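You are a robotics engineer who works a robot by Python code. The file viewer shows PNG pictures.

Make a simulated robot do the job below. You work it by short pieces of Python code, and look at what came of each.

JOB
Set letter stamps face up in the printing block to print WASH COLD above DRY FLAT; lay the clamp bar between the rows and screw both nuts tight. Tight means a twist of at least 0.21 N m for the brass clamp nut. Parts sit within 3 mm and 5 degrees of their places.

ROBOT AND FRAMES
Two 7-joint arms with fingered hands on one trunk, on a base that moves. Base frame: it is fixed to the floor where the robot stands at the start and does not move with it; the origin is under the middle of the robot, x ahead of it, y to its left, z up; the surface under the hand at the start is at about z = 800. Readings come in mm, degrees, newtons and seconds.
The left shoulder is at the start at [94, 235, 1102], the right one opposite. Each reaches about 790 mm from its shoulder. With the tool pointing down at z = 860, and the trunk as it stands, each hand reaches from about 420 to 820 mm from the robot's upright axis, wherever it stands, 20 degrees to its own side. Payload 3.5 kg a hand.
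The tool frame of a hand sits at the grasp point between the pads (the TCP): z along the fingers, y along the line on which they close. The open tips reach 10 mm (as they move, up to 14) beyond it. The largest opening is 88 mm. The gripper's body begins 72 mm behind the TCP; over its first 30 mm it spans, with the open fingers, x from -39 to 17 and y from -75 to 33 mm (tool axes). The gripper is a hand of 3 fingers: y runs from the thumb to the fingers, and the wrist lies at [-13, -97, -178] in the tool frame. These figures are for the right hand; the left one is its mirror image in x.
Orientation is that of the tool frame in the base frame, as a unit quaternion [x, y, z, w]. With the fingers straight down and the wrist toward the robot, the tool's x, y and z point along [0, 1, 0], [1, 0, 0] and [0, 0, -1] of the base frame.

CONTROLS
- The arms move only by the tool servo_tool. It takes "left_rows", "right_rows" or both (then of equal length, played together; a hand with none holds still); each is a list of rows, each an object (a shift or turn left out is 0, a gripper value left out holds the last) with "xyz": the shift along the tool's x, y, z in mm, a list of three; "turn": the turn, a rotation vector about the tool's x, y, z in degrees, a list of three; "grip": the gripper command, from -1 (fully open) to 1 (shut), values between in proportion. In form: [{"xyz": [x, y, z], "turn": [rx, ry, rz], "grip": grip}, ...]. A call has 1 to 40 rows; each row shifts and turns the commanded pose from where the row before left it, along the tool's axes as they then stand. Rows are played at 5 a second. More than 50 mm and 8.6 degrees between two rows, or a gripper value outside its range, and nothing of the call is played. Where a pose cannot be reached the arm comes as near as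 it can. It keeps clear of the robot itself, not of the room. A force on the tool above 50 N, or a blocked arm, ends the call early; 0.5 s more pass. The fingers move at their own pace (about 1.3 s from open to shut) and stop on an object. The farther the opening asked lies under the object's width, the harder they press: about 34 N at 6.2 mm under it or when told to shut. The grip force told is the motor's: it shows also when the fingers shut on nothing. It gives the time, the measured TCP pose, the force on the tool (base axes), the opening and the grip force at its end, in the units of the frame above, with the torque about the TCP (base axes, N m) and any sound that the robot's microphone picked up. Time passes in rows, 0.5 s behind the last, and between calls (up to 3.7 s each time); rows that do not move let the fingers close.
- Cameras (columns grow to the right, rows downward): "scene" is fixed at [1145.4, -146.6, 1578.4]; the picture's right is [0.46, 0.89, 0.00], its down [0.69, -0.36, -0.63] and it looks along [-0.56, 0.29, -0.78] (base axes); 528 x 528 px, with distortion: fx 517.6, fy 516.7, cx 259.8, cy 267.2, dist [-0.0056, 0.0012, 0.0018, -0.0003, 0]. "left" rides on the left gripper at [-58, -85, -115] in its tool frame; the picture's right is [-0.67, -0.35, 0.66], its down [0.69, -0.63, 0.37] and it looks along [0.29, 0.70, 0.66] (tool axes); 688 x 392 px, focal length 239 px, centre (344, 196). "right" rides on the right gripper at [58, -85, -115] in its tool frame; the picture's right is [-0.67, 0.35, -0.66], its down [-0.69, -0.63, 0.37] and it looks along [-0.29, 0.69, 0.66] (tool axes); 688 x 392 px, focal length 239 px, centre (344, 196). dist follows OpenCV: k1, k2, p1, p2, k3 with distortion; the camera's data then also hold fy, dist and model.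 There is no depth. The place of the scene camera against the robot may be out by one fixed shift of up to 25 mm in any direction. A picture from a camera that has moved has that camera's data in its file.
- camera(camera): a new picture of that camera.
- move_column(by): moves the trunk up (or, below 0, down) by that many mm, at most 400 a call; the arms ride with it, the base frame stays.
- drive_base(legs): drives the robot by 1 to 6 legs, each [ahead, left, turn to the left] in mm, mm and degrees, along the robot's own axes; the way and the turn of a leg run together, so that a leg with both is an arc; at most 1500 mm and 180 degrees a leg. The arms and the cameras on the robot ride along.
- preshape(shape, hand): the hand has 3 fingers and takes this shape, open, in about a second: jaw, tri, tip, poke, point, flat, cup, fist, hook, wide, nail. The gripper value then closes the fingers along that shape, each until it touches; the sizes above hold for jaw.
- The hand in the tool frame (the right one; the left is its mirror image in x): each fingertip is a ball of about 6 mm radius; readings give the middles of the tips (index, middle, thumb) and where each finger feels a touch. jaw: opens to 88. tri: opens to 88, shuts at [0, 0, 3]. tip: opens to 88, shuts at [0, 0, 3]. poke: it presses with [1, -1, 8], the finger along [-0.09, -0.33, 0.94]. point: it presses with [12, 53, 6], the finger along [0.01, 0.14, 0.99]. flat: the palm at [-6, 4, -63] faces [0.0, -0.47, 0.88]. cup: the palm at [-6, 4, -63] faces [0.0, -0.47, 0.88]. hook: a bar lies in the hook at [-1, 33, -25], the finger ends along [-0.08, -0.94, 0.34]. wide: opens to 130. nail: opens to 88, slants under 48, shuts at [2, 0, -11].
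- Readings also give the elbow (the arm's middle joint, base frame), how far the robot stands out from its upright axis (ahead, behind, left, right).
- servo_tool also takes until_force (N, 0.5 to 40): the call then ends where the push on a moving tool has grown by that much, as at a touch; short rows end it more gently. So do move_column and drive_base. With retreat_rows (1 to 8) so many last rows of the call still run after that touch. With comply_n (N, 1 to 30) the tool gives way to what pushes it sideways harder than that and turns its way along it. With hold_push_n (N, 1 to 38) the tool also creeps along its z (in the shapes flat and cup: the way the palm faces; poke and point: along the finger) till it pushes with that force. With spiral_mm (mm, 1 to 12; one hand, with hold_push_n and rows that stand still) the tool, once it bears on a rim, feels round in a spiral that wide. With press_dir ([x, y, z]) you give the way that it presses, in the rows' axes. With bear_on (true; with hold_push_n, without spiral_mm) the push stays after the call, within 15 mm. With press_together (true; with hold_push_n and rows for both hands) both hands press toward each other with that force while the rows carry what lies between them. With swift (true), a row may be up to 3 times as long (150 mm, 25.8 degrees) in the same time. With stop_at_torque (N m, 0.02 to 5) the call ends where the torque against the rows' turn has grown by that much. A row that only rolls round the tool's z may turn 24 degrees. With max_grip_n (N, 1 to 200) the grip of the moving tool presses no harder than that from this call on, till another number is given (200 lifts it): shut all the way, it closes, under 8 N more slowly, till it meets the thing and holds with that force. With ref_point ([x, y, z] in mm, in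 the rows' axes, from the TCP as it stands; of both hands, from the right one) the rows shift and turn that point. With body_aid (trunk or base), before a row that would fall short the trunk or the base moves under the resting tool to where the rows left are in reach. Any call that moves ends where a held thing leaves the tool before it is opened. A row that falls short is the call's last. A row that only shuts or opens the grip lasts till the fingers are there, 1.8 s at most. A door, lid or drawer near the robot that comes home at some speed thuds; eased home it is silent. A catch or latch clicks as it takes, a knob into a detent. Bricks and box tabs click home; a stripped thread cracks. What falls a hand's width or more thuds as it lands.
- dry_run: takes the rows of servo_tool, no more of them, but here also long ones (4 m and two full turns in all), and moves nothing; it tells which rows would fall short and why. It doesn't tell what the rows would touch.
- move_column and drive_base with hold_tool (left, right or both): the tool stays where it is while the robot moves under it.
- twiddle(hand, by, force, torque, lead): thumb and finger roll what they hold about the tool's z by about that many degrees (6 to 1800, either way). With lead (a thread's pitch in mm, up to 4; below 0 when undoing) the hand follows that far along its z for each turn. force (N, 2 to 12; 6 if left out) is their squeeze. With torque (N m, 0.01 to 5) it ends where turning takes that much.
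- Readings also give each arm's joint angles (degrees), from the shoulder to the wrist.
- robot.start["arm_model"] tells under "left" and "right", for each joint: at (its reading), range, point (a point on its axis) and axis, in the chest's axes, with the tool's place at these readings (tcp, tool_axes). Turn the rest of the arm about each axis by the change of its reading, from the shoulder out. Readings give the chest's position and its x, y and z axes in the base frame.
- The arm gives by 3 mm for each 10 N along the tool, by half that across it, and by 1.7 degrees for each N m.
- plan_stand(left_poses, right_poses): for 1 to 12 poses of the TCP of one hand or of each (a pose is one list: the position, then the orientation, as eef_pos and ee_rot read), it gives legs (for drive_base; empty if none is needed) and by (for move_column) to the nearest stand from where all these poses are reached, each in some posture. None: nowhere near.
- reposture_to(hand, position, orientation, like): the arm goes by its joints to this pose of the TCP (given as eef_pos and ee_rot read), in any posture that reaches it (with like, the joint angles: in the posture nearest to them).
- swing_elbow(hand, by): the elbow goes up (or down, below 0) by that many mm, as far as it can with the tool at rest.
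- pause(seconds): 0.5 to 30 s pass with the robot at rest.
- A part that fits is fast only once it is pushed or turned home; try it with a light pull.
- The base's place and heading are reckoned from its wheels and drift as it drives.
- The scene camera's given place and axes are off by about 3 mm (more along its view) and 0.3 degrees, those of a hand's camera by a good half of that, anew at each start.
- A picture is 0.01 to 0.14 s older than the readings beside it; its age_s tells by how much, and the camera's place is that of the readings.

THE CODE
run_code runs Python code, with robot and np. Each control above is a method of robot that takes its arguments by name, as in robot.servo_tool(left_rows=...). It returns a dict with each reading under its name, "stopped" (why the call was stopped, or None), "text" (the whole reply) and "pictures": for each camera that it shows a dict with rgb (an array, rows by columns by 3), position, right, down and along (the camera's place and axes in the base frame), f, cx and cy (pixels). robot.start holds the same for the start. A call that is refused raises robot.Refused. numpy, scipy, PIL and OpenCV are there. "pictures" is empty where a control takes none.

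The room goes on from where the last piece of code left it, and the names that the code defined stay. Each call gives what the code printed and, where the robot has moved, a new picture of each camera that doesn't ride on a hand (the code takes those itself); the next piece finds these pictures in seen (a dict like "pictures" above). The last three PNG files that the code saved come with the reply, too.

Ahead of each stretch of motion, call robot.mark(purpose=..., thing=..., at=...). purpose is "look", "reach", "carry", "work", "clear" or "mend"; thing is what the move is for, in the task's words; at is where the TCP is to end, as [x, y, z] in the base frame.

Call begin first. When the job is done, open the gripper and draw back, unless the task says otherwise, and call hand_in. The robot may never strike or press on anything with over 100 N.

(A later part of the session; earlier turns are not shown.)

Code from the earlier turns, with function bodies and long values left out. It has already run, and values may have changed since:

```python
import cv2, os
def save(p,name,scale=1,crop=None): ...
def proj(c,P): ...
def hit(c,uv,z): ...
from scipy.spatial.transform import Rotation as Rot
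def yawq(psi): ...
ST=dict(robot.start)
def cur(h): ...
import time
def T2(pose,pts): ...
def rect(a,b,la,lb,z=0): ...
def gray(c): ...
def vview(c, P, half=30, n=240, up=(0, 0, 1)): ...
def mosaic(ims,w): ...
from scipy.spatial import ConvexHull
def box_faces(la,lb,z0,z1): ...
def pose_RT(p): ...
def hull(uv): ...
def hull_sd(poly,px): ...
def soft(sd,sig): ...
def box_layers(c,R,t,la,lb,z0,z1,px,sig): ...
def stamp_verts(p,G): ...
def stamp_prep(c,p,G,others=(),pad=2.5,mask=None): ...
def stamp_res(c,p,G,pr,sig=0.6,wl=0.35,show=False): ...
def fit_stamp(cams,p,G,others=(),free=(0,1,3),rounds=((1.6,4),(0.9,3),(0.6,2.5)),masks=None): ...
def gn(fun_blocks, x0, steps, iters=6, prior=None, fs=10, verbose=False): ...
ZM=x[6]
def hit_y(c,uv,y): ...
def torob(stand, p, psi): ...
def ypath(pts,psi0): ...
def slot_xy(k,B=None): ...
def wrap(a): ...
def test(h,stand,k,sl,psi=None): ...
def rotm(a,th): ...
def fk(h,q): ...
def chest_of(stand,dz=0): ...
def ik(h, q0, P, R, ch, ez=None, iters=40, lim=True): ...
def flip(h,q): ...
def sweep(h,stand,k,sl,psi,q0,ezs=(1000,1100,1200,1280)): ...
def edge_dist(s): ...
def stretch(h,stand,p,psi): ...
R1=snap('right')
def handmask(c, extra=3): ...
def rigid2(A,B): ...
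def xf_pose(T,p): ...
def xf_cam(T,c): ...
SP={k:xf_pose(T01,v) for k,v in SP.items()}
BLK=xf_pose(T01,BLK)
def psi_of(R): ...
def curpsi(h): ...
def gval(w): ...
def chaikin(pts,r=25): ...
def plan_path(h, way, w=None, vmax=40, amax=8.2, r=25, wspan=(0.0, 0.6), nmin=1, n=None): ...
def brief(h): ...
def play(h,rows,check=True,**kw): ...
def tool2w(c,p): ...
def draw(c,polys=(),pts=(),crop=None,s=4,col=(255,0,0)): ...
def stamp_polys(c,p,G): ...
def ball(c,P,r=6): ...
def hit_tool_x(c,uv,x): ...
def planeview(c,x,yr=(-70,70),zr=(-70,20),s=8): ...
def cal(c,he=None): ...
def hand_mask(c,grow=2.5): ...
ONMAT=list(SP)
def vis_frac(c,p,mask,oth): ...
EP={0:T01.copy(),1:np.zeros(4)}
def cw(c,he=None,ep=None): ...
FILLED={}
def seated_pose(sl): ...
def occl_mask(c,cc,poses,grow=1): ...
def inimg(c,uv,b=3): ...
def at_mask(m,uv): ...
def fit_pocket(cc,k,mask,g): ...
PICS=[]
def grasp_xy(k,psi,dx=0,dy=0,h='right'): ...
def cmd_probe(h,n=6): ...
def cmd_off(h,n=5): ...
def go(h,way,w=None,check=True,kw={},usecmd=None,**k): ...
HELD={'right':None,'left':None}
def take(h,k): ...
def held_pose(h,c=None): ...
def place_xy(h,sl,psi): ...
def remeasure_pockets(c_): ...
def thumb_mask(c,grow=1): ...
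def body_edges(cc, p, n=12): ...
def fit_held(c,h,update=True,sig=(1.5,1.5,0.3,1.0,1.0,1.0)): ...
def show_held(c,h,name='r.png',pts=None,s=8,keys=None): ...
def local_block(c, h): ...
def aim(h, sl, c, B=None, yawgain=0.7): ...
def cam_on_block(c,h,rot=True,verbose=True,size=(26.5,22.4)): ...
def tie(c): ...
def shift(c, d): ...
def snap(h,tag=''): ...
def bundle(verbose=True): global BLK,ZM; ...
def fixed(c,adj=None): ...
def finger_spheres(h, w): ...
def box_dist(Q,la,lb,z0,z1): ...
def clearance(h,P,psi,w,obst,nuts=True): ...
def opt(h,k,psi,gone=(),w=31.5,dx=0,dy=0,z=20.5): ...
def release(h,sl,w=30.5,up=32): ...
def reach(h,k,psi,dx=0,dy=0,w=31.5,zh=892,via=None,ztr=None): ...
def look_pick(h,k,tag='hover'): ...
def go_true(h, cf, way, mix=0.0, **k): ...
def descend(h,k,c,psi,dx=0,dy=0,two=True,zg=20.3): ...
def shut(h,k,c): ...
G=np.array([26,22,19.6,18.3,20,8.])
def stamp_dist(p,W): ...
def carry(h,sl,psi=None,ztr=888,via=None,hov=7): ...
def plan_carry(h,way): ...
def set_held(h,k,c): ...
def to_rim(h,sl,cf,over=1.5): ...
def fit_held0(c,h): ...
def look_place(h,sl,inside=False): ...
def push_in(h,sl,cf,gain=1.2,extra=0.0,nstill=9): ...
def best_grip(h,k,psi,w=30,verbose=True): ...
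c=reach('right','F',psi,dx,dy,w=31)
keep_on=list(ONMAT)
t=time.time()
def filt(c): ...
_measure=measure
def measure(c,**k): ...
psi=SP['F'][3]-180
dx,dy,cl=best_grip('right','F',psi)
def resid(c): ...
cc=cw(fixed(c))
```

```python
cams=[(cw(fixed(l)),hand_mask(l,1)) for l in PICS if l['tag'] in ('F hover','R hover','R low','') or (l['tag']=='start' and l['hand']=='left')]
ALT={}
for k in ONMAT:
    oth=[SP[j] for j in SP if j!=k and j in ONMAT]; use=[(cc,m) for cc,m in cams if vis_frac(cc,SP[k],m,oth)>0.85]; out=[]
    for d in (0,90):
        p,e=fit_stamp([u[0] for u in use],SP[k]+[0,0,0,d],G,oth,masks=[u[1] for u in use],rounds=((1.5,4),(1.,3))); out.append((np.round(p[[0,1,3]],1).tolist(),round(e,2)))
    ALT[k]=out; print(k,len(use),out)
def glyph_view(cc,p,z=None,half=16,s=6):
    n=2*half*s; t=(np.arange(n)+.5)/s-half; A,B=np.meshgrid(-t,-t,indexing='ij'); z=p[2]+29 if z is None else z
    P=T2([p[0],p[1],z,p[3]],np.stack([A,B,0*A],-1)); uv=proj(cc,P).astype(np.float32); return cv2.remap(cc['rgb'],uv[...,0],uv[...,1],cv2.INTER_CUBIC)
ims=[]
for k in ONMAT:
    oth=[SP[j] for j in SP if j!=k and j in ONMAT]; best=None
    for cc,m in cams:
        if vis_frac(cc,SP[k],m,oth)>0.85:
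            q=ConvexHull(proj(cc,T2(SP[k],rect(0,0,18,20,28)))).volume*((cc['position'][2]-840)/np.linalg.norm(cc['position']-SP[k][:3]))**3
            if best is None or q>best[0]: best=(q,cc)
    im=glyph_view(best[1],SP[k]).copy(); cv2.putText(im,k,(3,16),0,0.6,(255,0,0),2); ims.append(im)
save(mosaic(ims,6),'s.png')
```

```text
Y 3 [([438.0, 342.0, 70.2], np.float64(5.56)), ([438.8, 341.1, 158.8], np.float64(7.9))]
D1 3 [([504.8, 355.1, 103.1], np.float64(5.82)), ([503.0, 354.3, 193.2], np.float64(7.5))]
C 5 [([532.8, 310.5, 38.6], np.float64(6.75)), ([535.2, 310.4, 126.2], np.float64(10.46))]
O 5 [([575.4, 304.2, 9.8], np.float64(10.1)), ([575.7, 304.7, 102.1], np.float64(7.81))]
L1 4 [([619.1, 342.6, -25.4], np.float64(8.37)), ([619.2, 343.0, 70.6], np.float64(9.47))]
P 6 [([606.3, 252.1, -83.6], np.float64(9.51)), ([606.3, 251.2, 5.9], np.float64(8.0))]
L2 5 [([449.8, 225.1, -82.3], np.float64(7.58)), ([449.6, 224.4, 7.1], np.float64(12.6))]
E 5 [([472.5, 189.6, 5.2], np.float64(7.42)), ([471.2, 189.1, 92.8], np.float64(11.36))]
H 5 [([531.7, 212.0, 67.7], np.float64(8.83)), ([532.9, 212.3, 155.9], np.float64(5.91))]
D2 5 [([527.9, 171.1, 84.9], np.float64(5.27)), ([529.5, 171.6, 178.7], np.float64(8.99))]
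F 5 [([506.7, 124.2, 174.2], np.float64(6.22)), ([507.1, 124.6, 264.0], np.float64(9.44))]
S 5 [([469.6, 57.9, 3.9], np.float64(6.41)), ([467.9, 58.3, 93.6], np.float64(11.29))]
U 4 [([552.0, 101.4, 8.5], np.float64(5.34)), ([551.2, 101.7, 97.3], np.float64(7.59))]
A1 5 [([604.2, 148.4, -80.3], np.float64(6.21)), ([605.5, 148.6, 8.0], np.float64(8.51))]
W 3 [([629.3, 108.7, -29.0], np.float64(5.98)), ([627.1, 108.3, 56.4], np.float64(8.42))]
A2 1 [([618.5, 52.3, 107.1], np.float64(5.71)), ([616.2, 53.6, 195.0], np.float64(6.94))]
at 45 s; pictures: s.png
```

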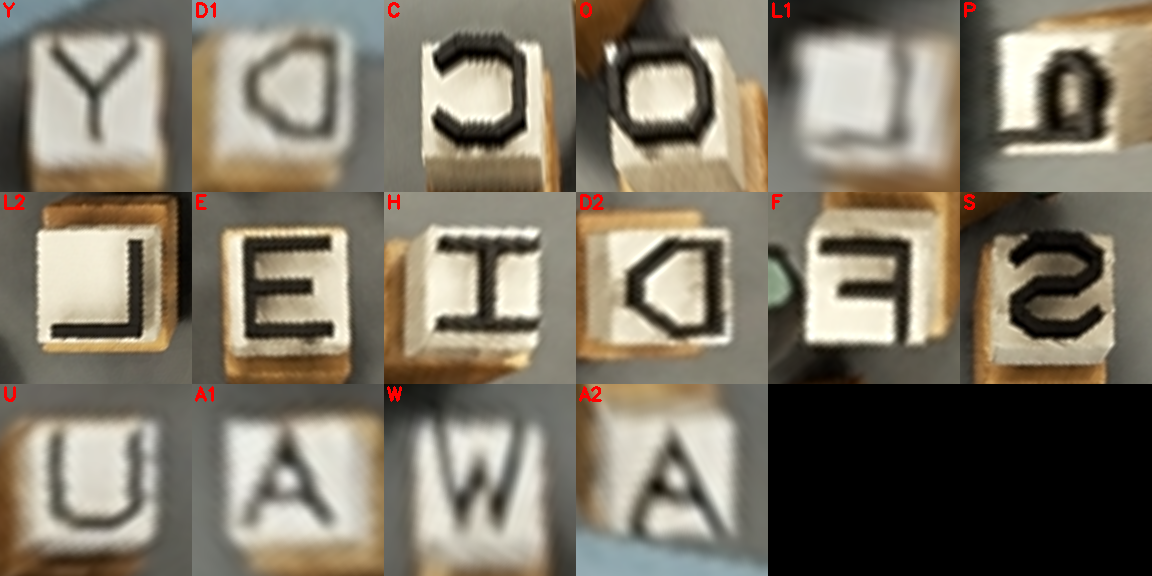

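```python
for k in ('H','O','P'): SP[k]=np.r_[ALT[k][1][0][:2],ZM,ALT[k][1][0][2]]
for l in PICS:
    if l['tag'] in ('T over b7','T rim'): continue
    old=[o for o in l['obs'] if not(o[0]=='s' and o[1] in('H','O','P'))]
    measure(l,keys=['H','O','P']); l['obs']=old+[o for o in l['obs'] if o[0]=='s']
bundle(4)
psi=SP['F'][3]-180; dx,dy,cl=best_grip('right','F',psi); dx,dy=-1.8,0.6
c=descend('right','F',c,psi,dx,dy)
```

```text
HE r [-0.27 -0.02 -0.93  0.07  0.01 -0.14] l [-0.51  0.96  0.93  0.01  0.02  0.04] ZM 811.34 BLK [863.59  50.74 821.67   6.34] DIM [24.99 25.99]
   right R hover 11 rms 0.36 adj [-0.75  0.5  -0.48  0.01  0.03  0.03] read-true [-0.4   0.92 -0.07] cmd-true [ 0.59 -0.84 -0.83]
   right R low 9 rms 0.39 adj [ 0.08 -0.41 -0.19  0.01  0.01  0.03] read-true [-0.06  0.08 -0.68] cmd-true [ 0.5  -0.37  0.19]
   right R open 7 rms 0.22 adj [-0.46  0.19  0.21  0.02  0.01  0.  ] read-true [-0.01  0.32 -0.31] cmd-true [-0.6  -0.66  0.22]
   right F hover 12 rms 0.58 adj [ 0.01 -0.31 -1.55 -0.02  0.03  0.03] read-true [-0.37  0.62 -0.96] cmd-true [ 0.59 -1.25  0.37]
F grip (-2, 1, 1.5)
right t 45.9 stop None pos [507.2 127.1 843.5] psi -4.94 tilt [0.41 0.06] F [0.1, 0.1, 0.3] w 29.8 gf 0.1 q [ 124   36 -121  119 -132   90  -52] elb [ 536  -36 1228]
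   | right joints allow a turn about the tool's z of: [250.0, -230.0]
HE r [-0.21 -0.01 -0.92  0.06  0.01 -0.14] l [-0.46  0.95  0.93  0.    0.03  0.03] ZM 811.28 BLK [863.6   50.8  821.65   6.34] DIM [24.99 25.99]
   right F low 8 rms 0.60 adj [ 0.28 -0.61 -0.19  0.   -0.02 -0.02] read-true [ 0.08 -0.15 -0.19] cmd-true [-0.26 -0.56 -0.71]
['P', 'L2', 'E', 'H', 'D2', 'F', 'S', 'A1'] F [506.7  124.38 811.28 174.84] in tool [-2.91 -0.44 32.43]
right t 46.9 stop None pos [506.7 127.1 830.1] psi -4.94 tilt [0.01 0.16] F [-0.3, 0.9, -0.8] w 29.9 gf 0.1 q [ 123   35 -121  119 -133   90  -51] elb [ 534  -33 1218]
   | right joints allow a turn about the tool's z of: [250.0, -230.0]
HE r [-0.22  0.05 -0.93  0.08  0.03 -0.14] l [-0.42  0.96  0.94  0.01  0.03  0.04] ZM 811.25 BLK [863.58  50.85 821.6    6.34] DIM [24.99 25.99]
   right F open 8 rms 1.17 adj [ 0.23  0.48 -0.5   0.06  0.02 -0.06] read-true [ 0.26  0.59 -0.88] cmd-true [-0.39  0.22 -0.12]
['P', 'L2', 'E', 'H', 'D2', 'S', 'A1', 'W'] F [506.67 124.39 811.25 174.84] in tool [-2.22  0.56 19.62]
at 47 s; pictures: scene, r.png
```

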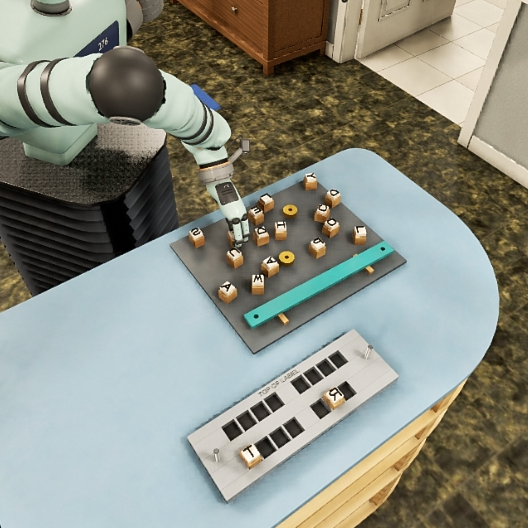

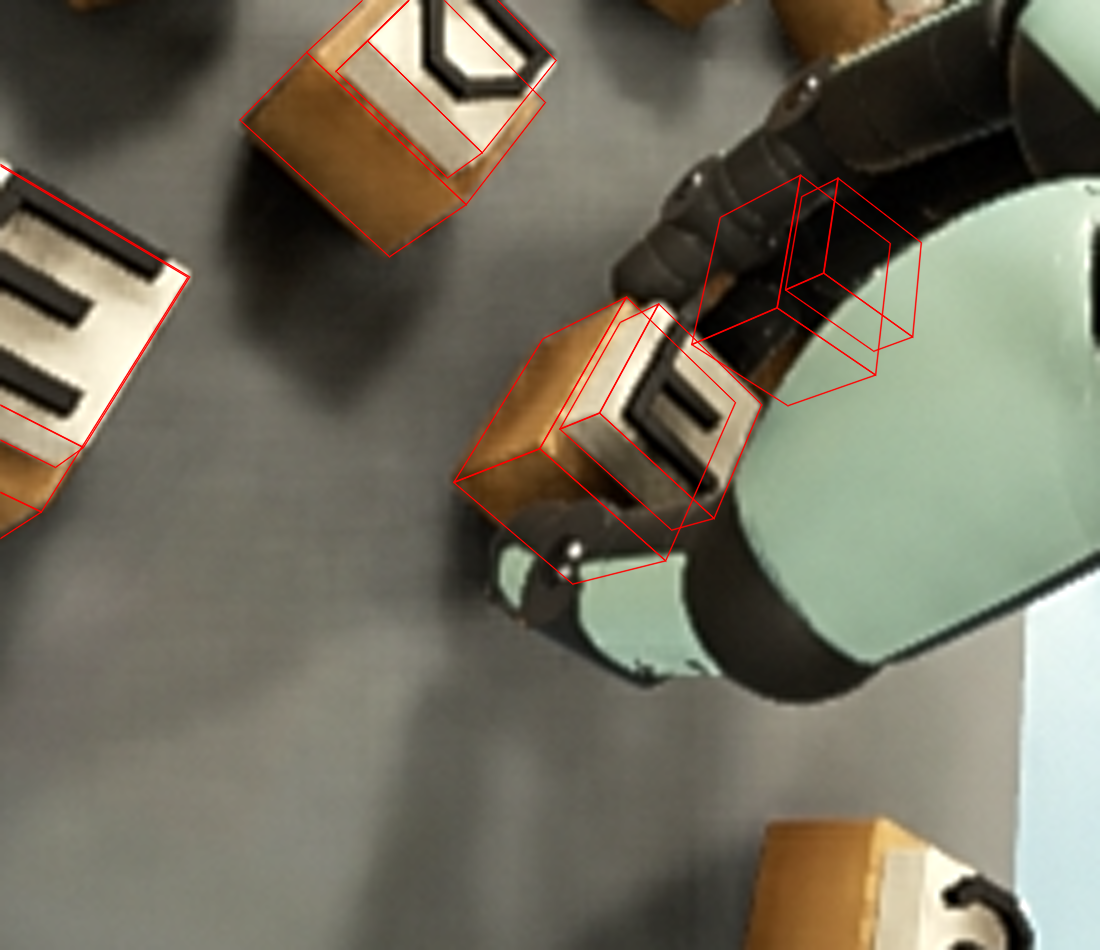

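```python
def put(h,sl,**k):
    cf=carry(h,sl,**k)
    if cf['over']>3 or np.linalg.norm(cf['aim'][:2]-cf['tcp'][:2])>1.0: cf=to_rim(h,sl,cf)
    cf=push_in(h,sl,cf)
    if -8.8<cf['over']<-2:
        play(h,[{}]*4,check=False,hold_push_n=4); cf=look_place(h,sl)
    print('SEATED' if cf['over']<-8.6 else 'NOT IN'); return cf
shut('right','F',c); cf=put('right','b4')
```

```text
right t 47.9 stop None pos [506.7 127.  830.2] psi -4.94 tilt [-0.07  0.25] F [0.2, 0.4, -0.3] w 23.2 gf 15.0 q [ 123   35 -121  119 -133   90  -51] elb [ 534  -33 1218]
   | left_mean force: [0.15, 0.03, 0.08] | right_mean force: [0.31, 0.12, -0.04] | right_touch: [[5.3, 12.6, 2.1], [-10.1, 12.8, 3.3], [0.2, -13.8, 2.5]] | right joints allow a turn about the tool's z of: [250.0, -230.0]
in tool at grasp [-2.22  0.56 20.57]
right t 52.2 stop None pos [890.7  30.7 848.7] psi 6.16 tilt [-0.23 -0.26] F [-0.2, -0.4, -0.2] w 21.6 gf 14.2 q [ 103   62 -120   63 -108   46 -122] elb [ 605 -179 1155]
   | right_touch: [[5.2, 13.3, 3.6], [-8.7, 12.9, 3.5], [-0.9, -12.7, 2.2]] | right joints allow a turn about the tool's z of: [50.0, -30.0]
held: change [-1.42  0.75 -0.   -0.84 -2.64 -0.24] n 43 rms 0.28 in tool [-1.32 -0.77 20.57] yaw-psi 178.88 tilt [-2.12 -0.39]
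foot - pocket [-1.89  1.29] yaw err -1.32 foot over rim 7.1
   n 260 adj [ 0.01 -0.38 -0.29] cmd-true [ 0.41 -1.07 -0.22]
right t 53.1 stop None pos [891.8  28.4 843. ] psi 7.22 tilt [-0.16 -0.01] F [0.7, -0.6, 0.4] w 21.4 gf 15.2 q [ 102   62 -120   62 -108   45 -123] elb [ 610 -177 1150]
   | right_touch: [[5.1, 12.1, 2.9], [-8.6, 13.0, 2.3], [-0.4, -12.9, 2.4]] | right joints allow a turn about the tool's z of: [50.0, -20.0]
held: change [-1.39  0.47 -0.   -0.66 -2.01 -0.26] n 42 rms 0.33 in tool [-1.58 -0.76 20.57] yaw-psi 179.06 tilt [-1.75 -0.23]
foot - pocket [ 0.56 -1.53] yaw err -0.14 foot over rim 1.3
   n 248 adj [ 0.31 -0.7   0.6 ] cmd-true [-0.05  0.13 -0.07]
right t 55.6 stop None pos [891.6  30.6 840.9] psi 7.13 tilt [-0.08 -0.09] F [-0.1, 0.0, 2.2] w 21.0 gf 14.9 q [ 101   62 -120   62 -108   45 -122] elb [ 608 -174 1147]
   | left_mean force: [0.05, 0.06, -0.04] | right_mean force: [-0.02, -0.61, 2.26] | right_touch: [[4.2, 12.6, 3.2], [-8.7, 13.0, 2.9], [-0.5, -12.9, 3.0]] | right joints allow a turn about the tool's z of: [50.0, -20.0]
held: change [-0.74 -1.87 -0.   -0.85  3.72 -0.24] n 41 rms 0.34 in tool [-3.99 -0.41 20.57] yaw-psi 178.87 tilt [ 4.02 -0.2 ]
foot - pocket [ 0.41 -1.57] yaw err -0.40 foot over rim -0.3
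   n 246 adj [0.01 0.11 0.01] cmd-true [ 0.21 -0.4  -2.04]
NOT IN
at 56 s; pictures: scene, r.png
```

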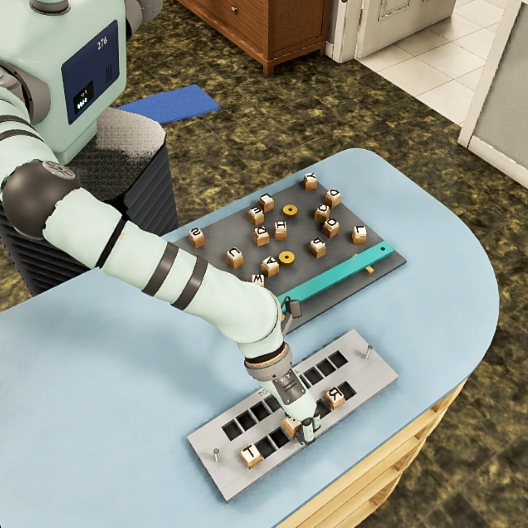

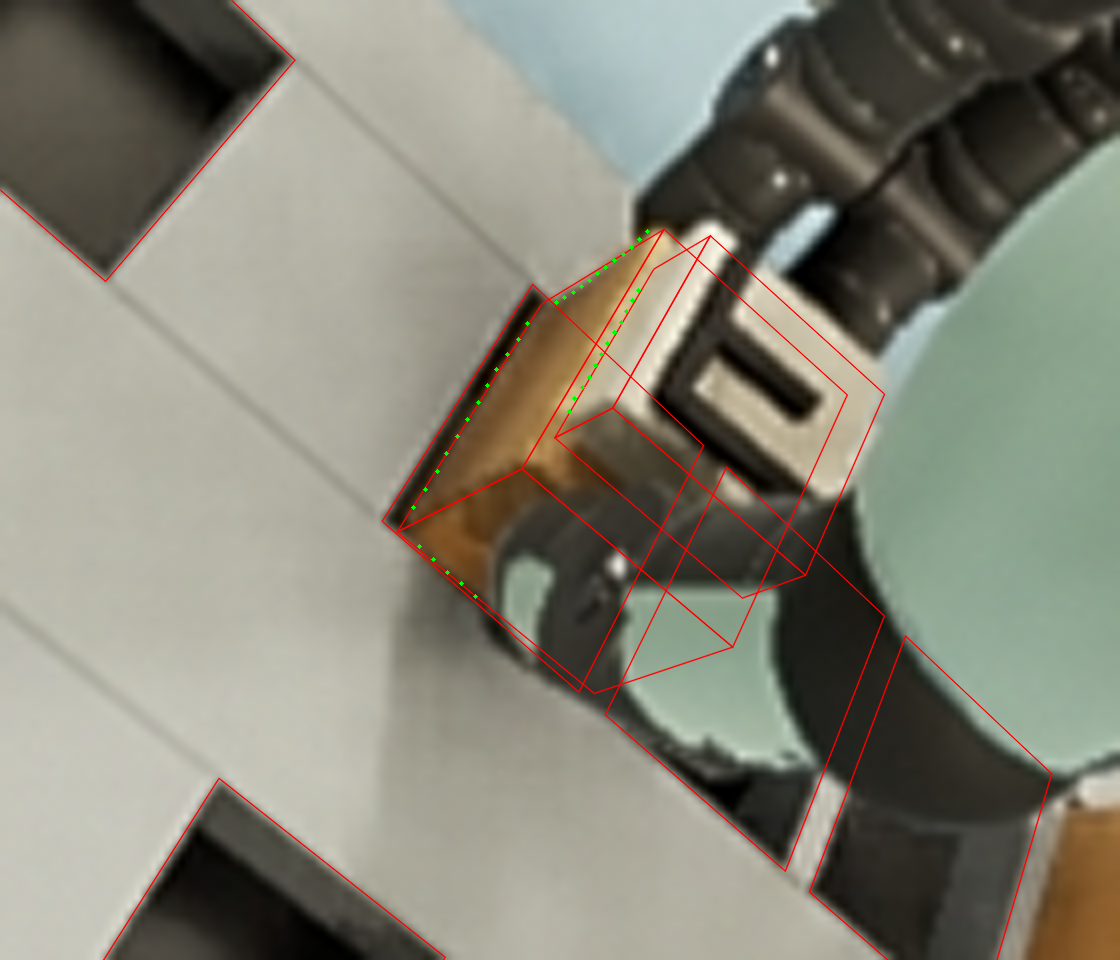

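```python
H=HELD['right']; H['p']=H['p0'].copy(); H['R']=H['R0']
for i in range(2): p,pts=fit_held(cf,'right',sig=(3,3,0.05,1,6,1.))
print(p); show_held(cf,'right',pts=pts); aim('right','b4',cf); print(ST['right_fingertips'])
```

```text
held: change [-0.84 -1.97 -0.   -1.3   4.3  -0.89] n 41 rms 0.33 in tool [-4.07 -0.51 20.57] yaw-psi 178.42 tilt [ 4.6  -0.84]
held: change [-0.16 -0.01 -0.   -0.46  0.07 -1.12] n 41 rms 0.32 in tool [-4.06 -0.67 20.57] yaw-psi 177.92 tilt [ 4.67 -1.96]
[ 891.4380672    26.09551335  821.2765589  -174.99659347    4.66993848   -1.96313306]
foot - pocket [ 0.15 -1.68] yaw err -1.42 foot over rim -0.3
[[5.5, 16.5, 3.1], [-9.5, 15.8, 2.6], [-0.4, -16.9, 2.2]]
at 56 s; pictures: r.png
```

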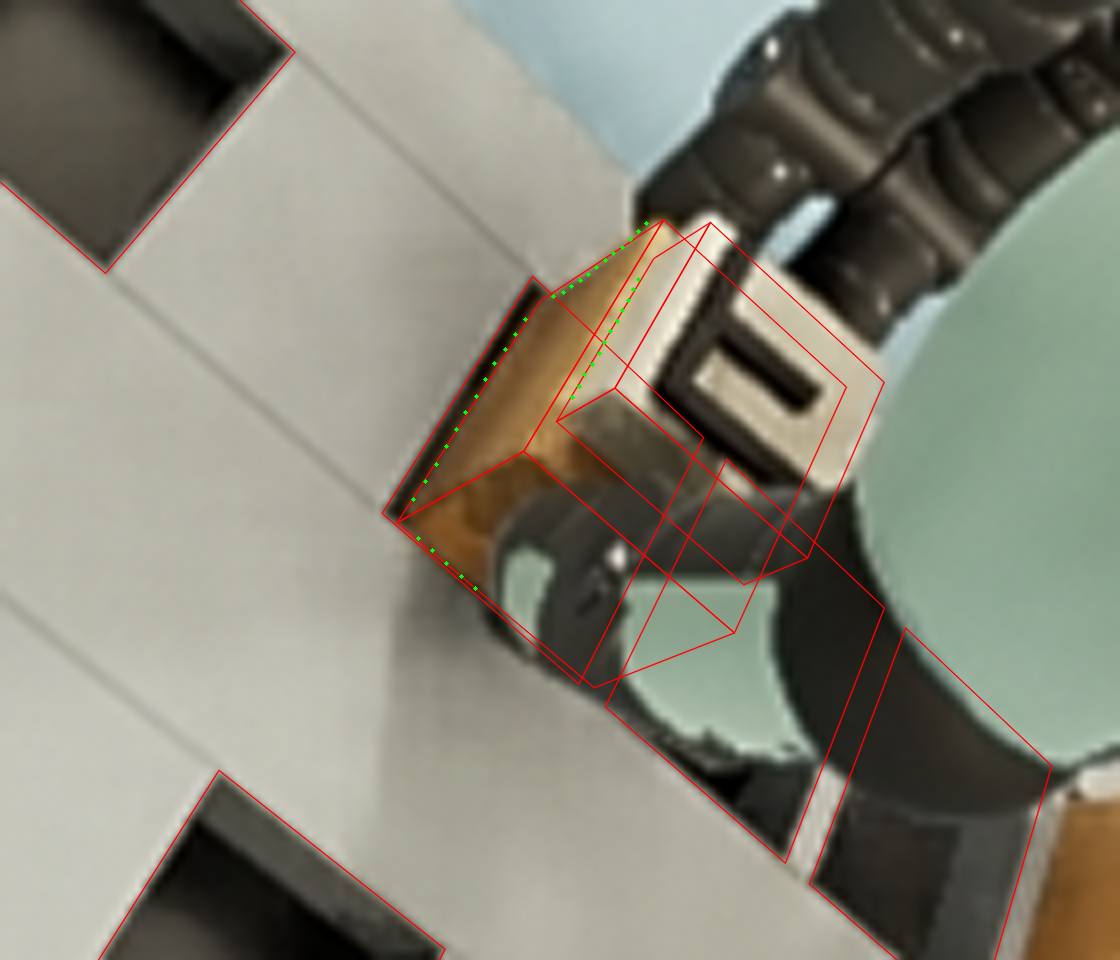

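```python
robot.mark(purpose='mend',thing='letter stamp F',at=[891.5,29.5,843])
H['p']=H['p0'].copy(); H['R']=H['R0']; fit_held(cf,'right',sig=(3,3,0.05,.8,6,.6))
H['p0']=H['p'].copy(); H['R0']=H['R']*Rot.from_rotvec(np.radians([1.5,0,0]))
rows=[{'xyz':[0,0,-2.5]},{'xyz':[0.7,0,-1],'turn':[0,2.75,0]},{'xyz':[0.7,0,-0.5],'turn':[0,2.75,0]}]
play('right',rows,check=False,ref_point=[float(v) for v in H['p']])
cf=look_place('right','b4')
```

```text
held: change [-0.74 -1.97 -0.   -1.02  4.29 -0.24] n 41 rms 0.33 in tool [-4.08 -0.42 20.57] yaw-psi 178.70 tilt [ 4.59 -0.19]
right t 56.6 stop None pos [891.3  30.2 843.8] psi 6.98 tilt [-0.59  5.72] F [-0.1, -0.3, -0.3] w 20.8 gf 15.4 q [ 100   65 -117   64 -107   40 -120] elb [ 609 -193 1148]
   | right_touch: [[4.7, 13.0, 3.2], [-9.2, 12.4, 2.4], [-0.3, -12.8, 2.4]] | right joints allow a turn about the tool's z of: [50.0, -20.0]
held: change [-0.54  1.35  0.    0.52 -4.85 -0.22] n 42 rms 0.19 in tool [-2.68 -0.78 20.71] yaw-psi 179.23 tilt [-4.52 -0.42]
foot - pocket [0.06 1.21] yaw err -0.11 foot over rim 2.7
   n 246 adj [-0.23  0.67  0.83] cmd-true [ 0.07 -0.85 -0.86]
at 57 s; pictures: scene, r.png
```

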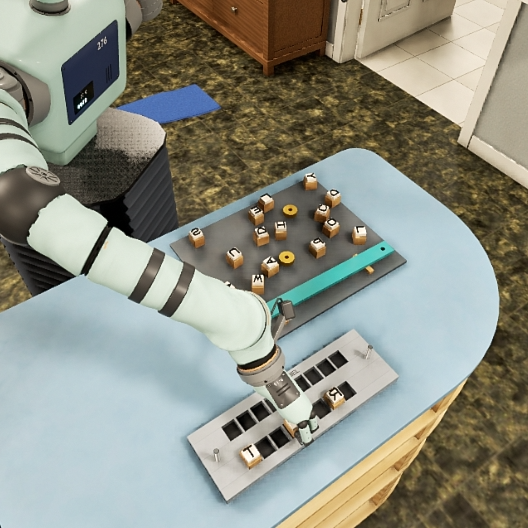

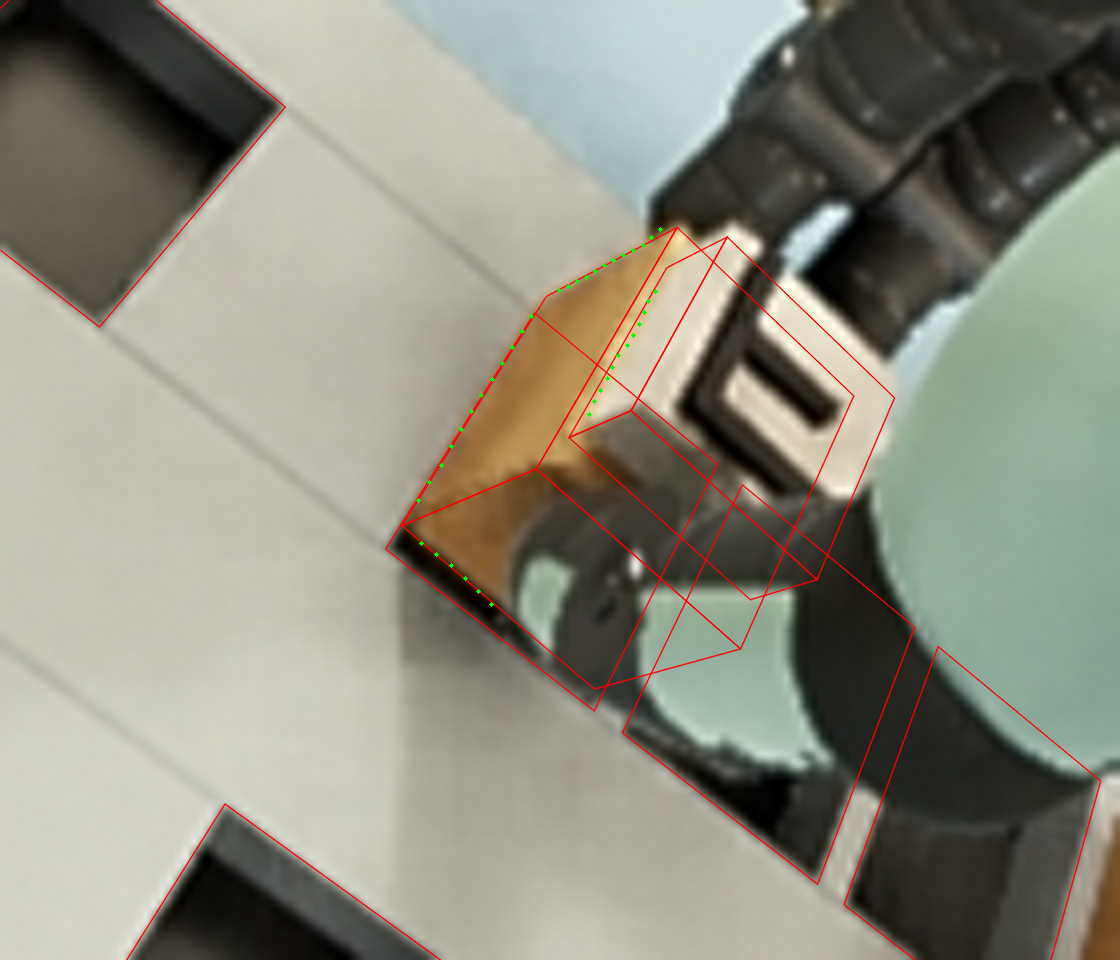

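```python
H['p0']=H['p'].copy(); H['R0']=H['R']*Rot.from_rotvec(np.radians([1.,0,0]))
rows=[{'xyz':[-0.3,0,0.6],'turn':[0,-1.8,0]},{'xyz':[-0.3,0,0.6],'turn':[0,-1.8,0]}]
play('right',rows,check=False,ref_point=[float(v) for v in H['p']])
cf=look_place('right','b4')
```

```text
right t 57.3 stop None pos [892.4  30.8 843.3] psi 7.05 tilt [-0.05  2.19] F [0.9, -0.4, 0.9] w 20.8 gf 15.3 q [ 101   63 -119   63 -108   43 -121] elb [ 604 -181 1147]
   | right_touch: [[4.9, 12.8, 3.3], [-8.9, 12.8, 2.8], [-0.3, -12.9, 1.8]] | right joints allow a turn about the tool's z of: [50.0, -20.0]
held: change [-0.08 -0.14  0.    0.26 -0.84 -0.23] n 42 rms 0.20 in tool [-2.8  -0.88 20.71] yaw-psi 179.47 tilt [-0.71 -0.37]
foot - pocket [0.7  1.07] yaw err 0.22 foot over rim 1.0
   n 245 adj [-0.03  0.1   0.34] cmd-true [-0.48 -1.32 -0.51]
at 57 s; pictures: scene, r.png
```

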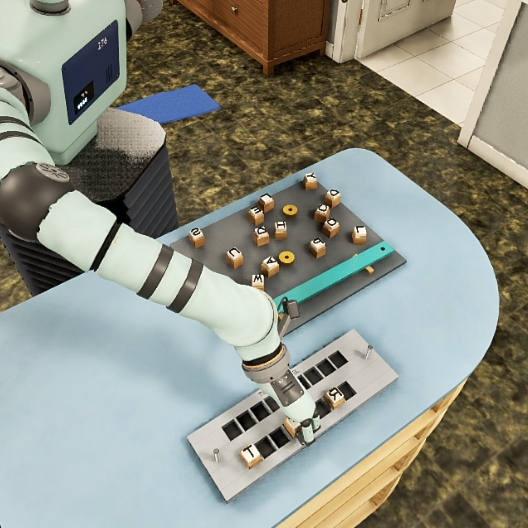

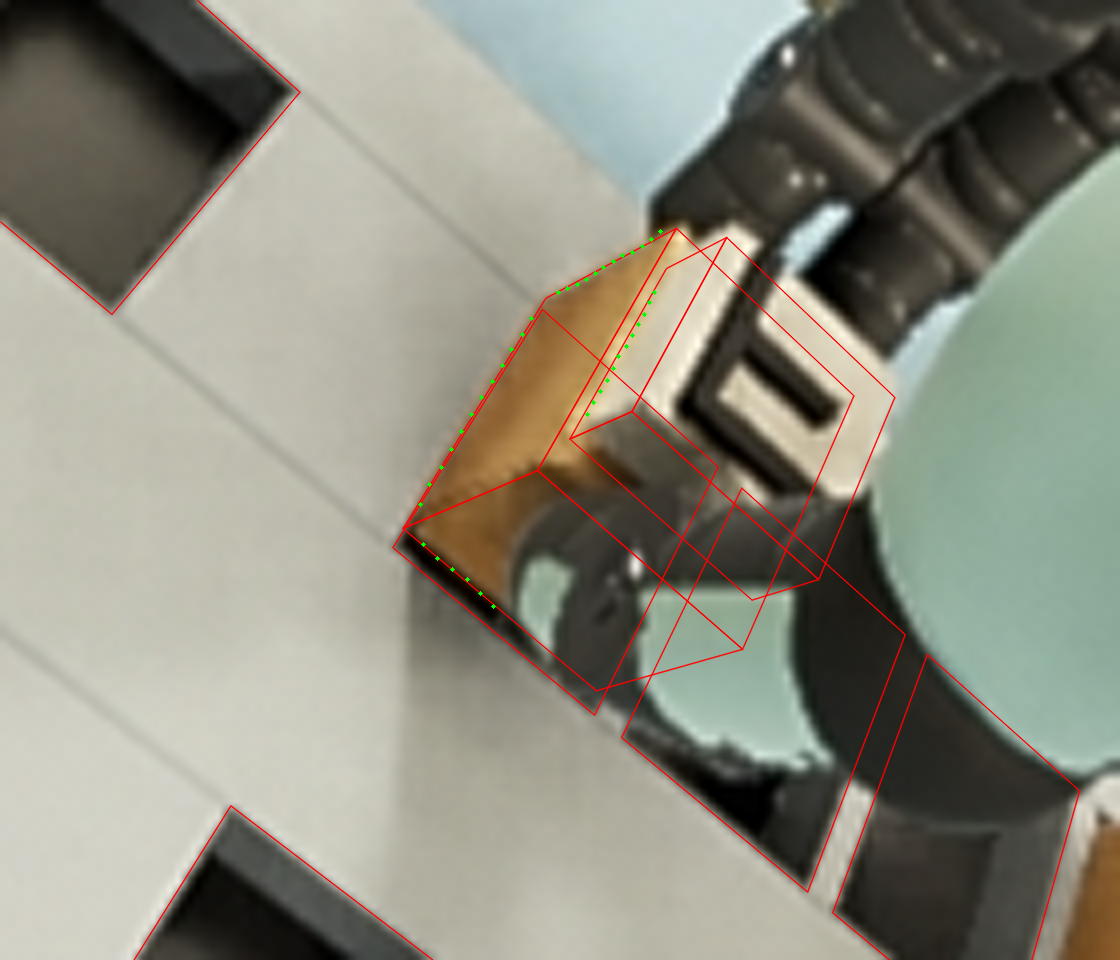

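```python
def nudge(h,cf,gain=0.85,over=1.3):
    a=cf['aim']; d=np.r_[(a[:2]-cf['tcp'][:2])*gain,0]
    if cf['over']<0.6 or cf['over']>2.2: d[2]=over-cf['over']
    dpsi=a[3]-curpsi(h); dpsi=dpsi if abs(dpsi)>0.5 else 0
    play(h,[{'xyz':[float(v) for v in cur(h)[1].inv().apply(d)],'turn':[0,0,float(-dpsi)]}],check=False)
def err_of(cf): return np.abs(yawq(BLK[3]).inv().apply(np.r_[cf['aim'][:2]-cf['tcp'][:2],0])[:2]).max()
def align_push(h,sl,cf,tol=0.4):
    for i in range(4):
        if err_of(cf)<=tol and cf['over']<3: break
        nudge(h,cf); cf=look_place(h,sl)
    if err_of(cf)>0.7: print('not aligned'); return cf
    play(h,[{}]*9,check=False,hold_push_n=3); cf=look_place(h,sl)
    if -8.8<cf['over']<-2:
        play(h,[{}]*4,check=False,hold_push_n=4); cf=look_place(h,sl)
    print('SEATED' if cf['over']<-8.6 else 'NOT IN'); return cf
robot.mark(purpose='carry',thing='letter stamp F',at=[891.5,29.5,832])
cf=align_push('right','b4',cf)
```

```text
right t 58.0 stop None pos [891.4  29.  841.8] psi 7.05 tilt [-0.05  2.19] F [0.8, -0.5, 0.1] w 20.8 gf 14.6 q [ 101   63 -119   63 -109   43 -120] elb [ 608 -181 1152]
   | right_touch: [[4.9, 13.1, 2.6], [-8.4, 13.4, 2.1], [0.2, -13.7, 1.8]] | right joints allow a turn about the tool's z of: [50.0, -20.0]
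held: change [ 0.09  0.14 -0.   -0.3  -1.63 -0.27] n 42 rms 0.25 in tool [-2.55 -0.68 20.72] yaw-psi 178.91 tilt [-1.47 -0.42]
foot - pocket [-0.24 -0.15] yaw err -0.43 foot over rim 0.3
   n 247 adj [ 0.65 -0.49 -0.41] cmd-true [-0.04 -0.71  0.23]
right t 60.1 stop None pos [891.1  29.9 833.5] psi 7.05 tilt [-0.05  2.19] F [0.2, -1.3, 0.7] w 20.8 gf 15.1 q [ 100   62 -119   62 -109   42 -120] elb [ 608 -179 1140]
   | left_mean force: [-0.04, -0.01, -0.06] | right_mean force: [0.16, -0.12, -0.07] | right_touch: [[4.8, 12.9, 2.4], [-9.2, 12.5, 3.2], [0.4, -13.4, 2.4]] | right joints allow a turn about the tool's z of: [50.0, -20.0]
foot - pocket [-0.32  0.61] yaw err -0.41 foot over rim -9.0
   n 242 adj [-0.74 -0.12  1.02] cmd-true [ 0.2 -0.7 -1.5]
SEATED
at 60 s; pictures: scene, r.png
```

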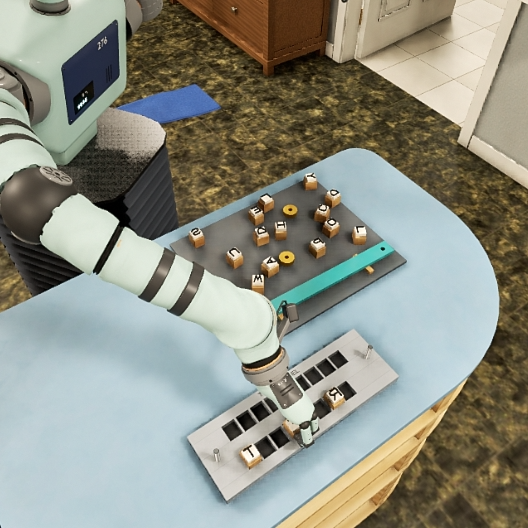

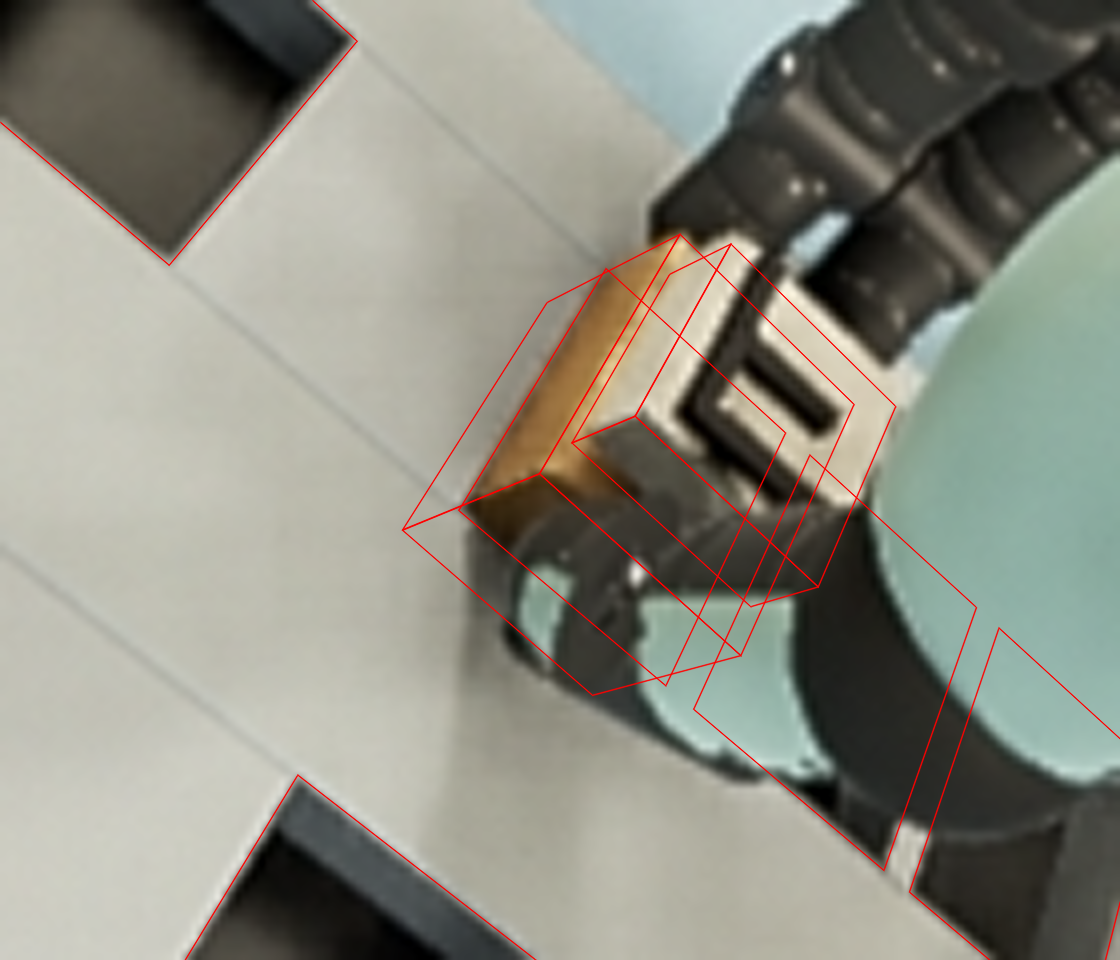

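```python
def to_rim(h,sl,cf,over=1.6):
    a=cf['aim']; cf2=dict(cf); cf2['cmd']=np.r_[cf['cmd'][:2]-BIAS[h],cf['tcp'][2]]
    go_true(h,cf2,[(a[0],a[1],a[2]+over,a[3])],mix=0.7,n=2,check=False); return look_place(h,sl)
BIAS={'right':np.array([0.1,-0.35]),'left':np.zeros(2)}
def align_push(h,sl,cf,tol=0.42):
    for i in range(4):
        if err_of(cf)<=tol and cf['over']<3: break
        nudge(h,cf); cf=look_place(h,sl)
    if err_of(cf)>0.7: print('not aligned'); return cf
    play(h,[{}]*11,check=False,hold_push_n=3); cf=look_place(h,sl)
    if -8.8<cf['over']<-2:
        play(h,[{}]*4,check=False,hold_push_n=4); cf=look_place(h,sl)
    print('SEATED' if cf['over']<-8.6 else 'NOT IN'); return cf
def put(h,sl,**k):
    cf=carry(h,sl,hov=6,**k); cf=to_rim(h,sl,cf); return align_push(h,sl,cf)
c=release('right','b4')
psi=SP['L2'][3]+180; dx,dy,cl=best_grip('right','L2',psi,32)
c=reach('right','L2',psi,dx,dy,w=32.5)
```

```text
right t 62.0 stop None pos [891.8  28.8 864.2] psi 7.05 tilt [-0.05  2.19] F [-0.2, 0.3, -0.3] w 27.2 gf 0.0 q [ 104   65 -119   65 -108   45 -123] elb [ 606 -193 1161]
   | right joints allow a turn about the tool's z of: [50.0, -20.0]
L2 grip (-2, 0, 3.5)
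right t 65.5 stop None pos [445.6 223.2 893.1] psi 98.03 tilt [-0.2  -0.36] F [0.1, -0.1, 1.1] w 28.8 gf 0.2 q [ 120   49 -111  114 -116   30 -140] elb [ 571  -98 1224]
   | right joints allow a turn about the tool's z of: [360.0, 0.0]
   cmd-meas before [-0.49 -0.08 -0.5 ] err [-1.15 -1.72  1.1   0.22]
HE r [-0.32  0.08 -1.05  0.06  0.01 -0.14] l [-0.63  0.89  1.03 -0.    0.02  0.02] ZM 811.41 BLK [863.65  50.76 821.73   6.35] DIM [24.99 25.99]
   right L2 hover 5 rms 0.36 adj [-0.28  0.4   0.31  0.09 -0.03  0.  ] read-true [-0.77 -0.65 -0.05] cmd-true [-0.15 -1.14 -1.64]
['Y', 'P', 'L2', 'E', 'H'] L2 [449.78 225.14 811.41 -82.18] in tool [-3.65  1.09 81.89]
at 65 s; pictures: scene, l.png, r.png
```

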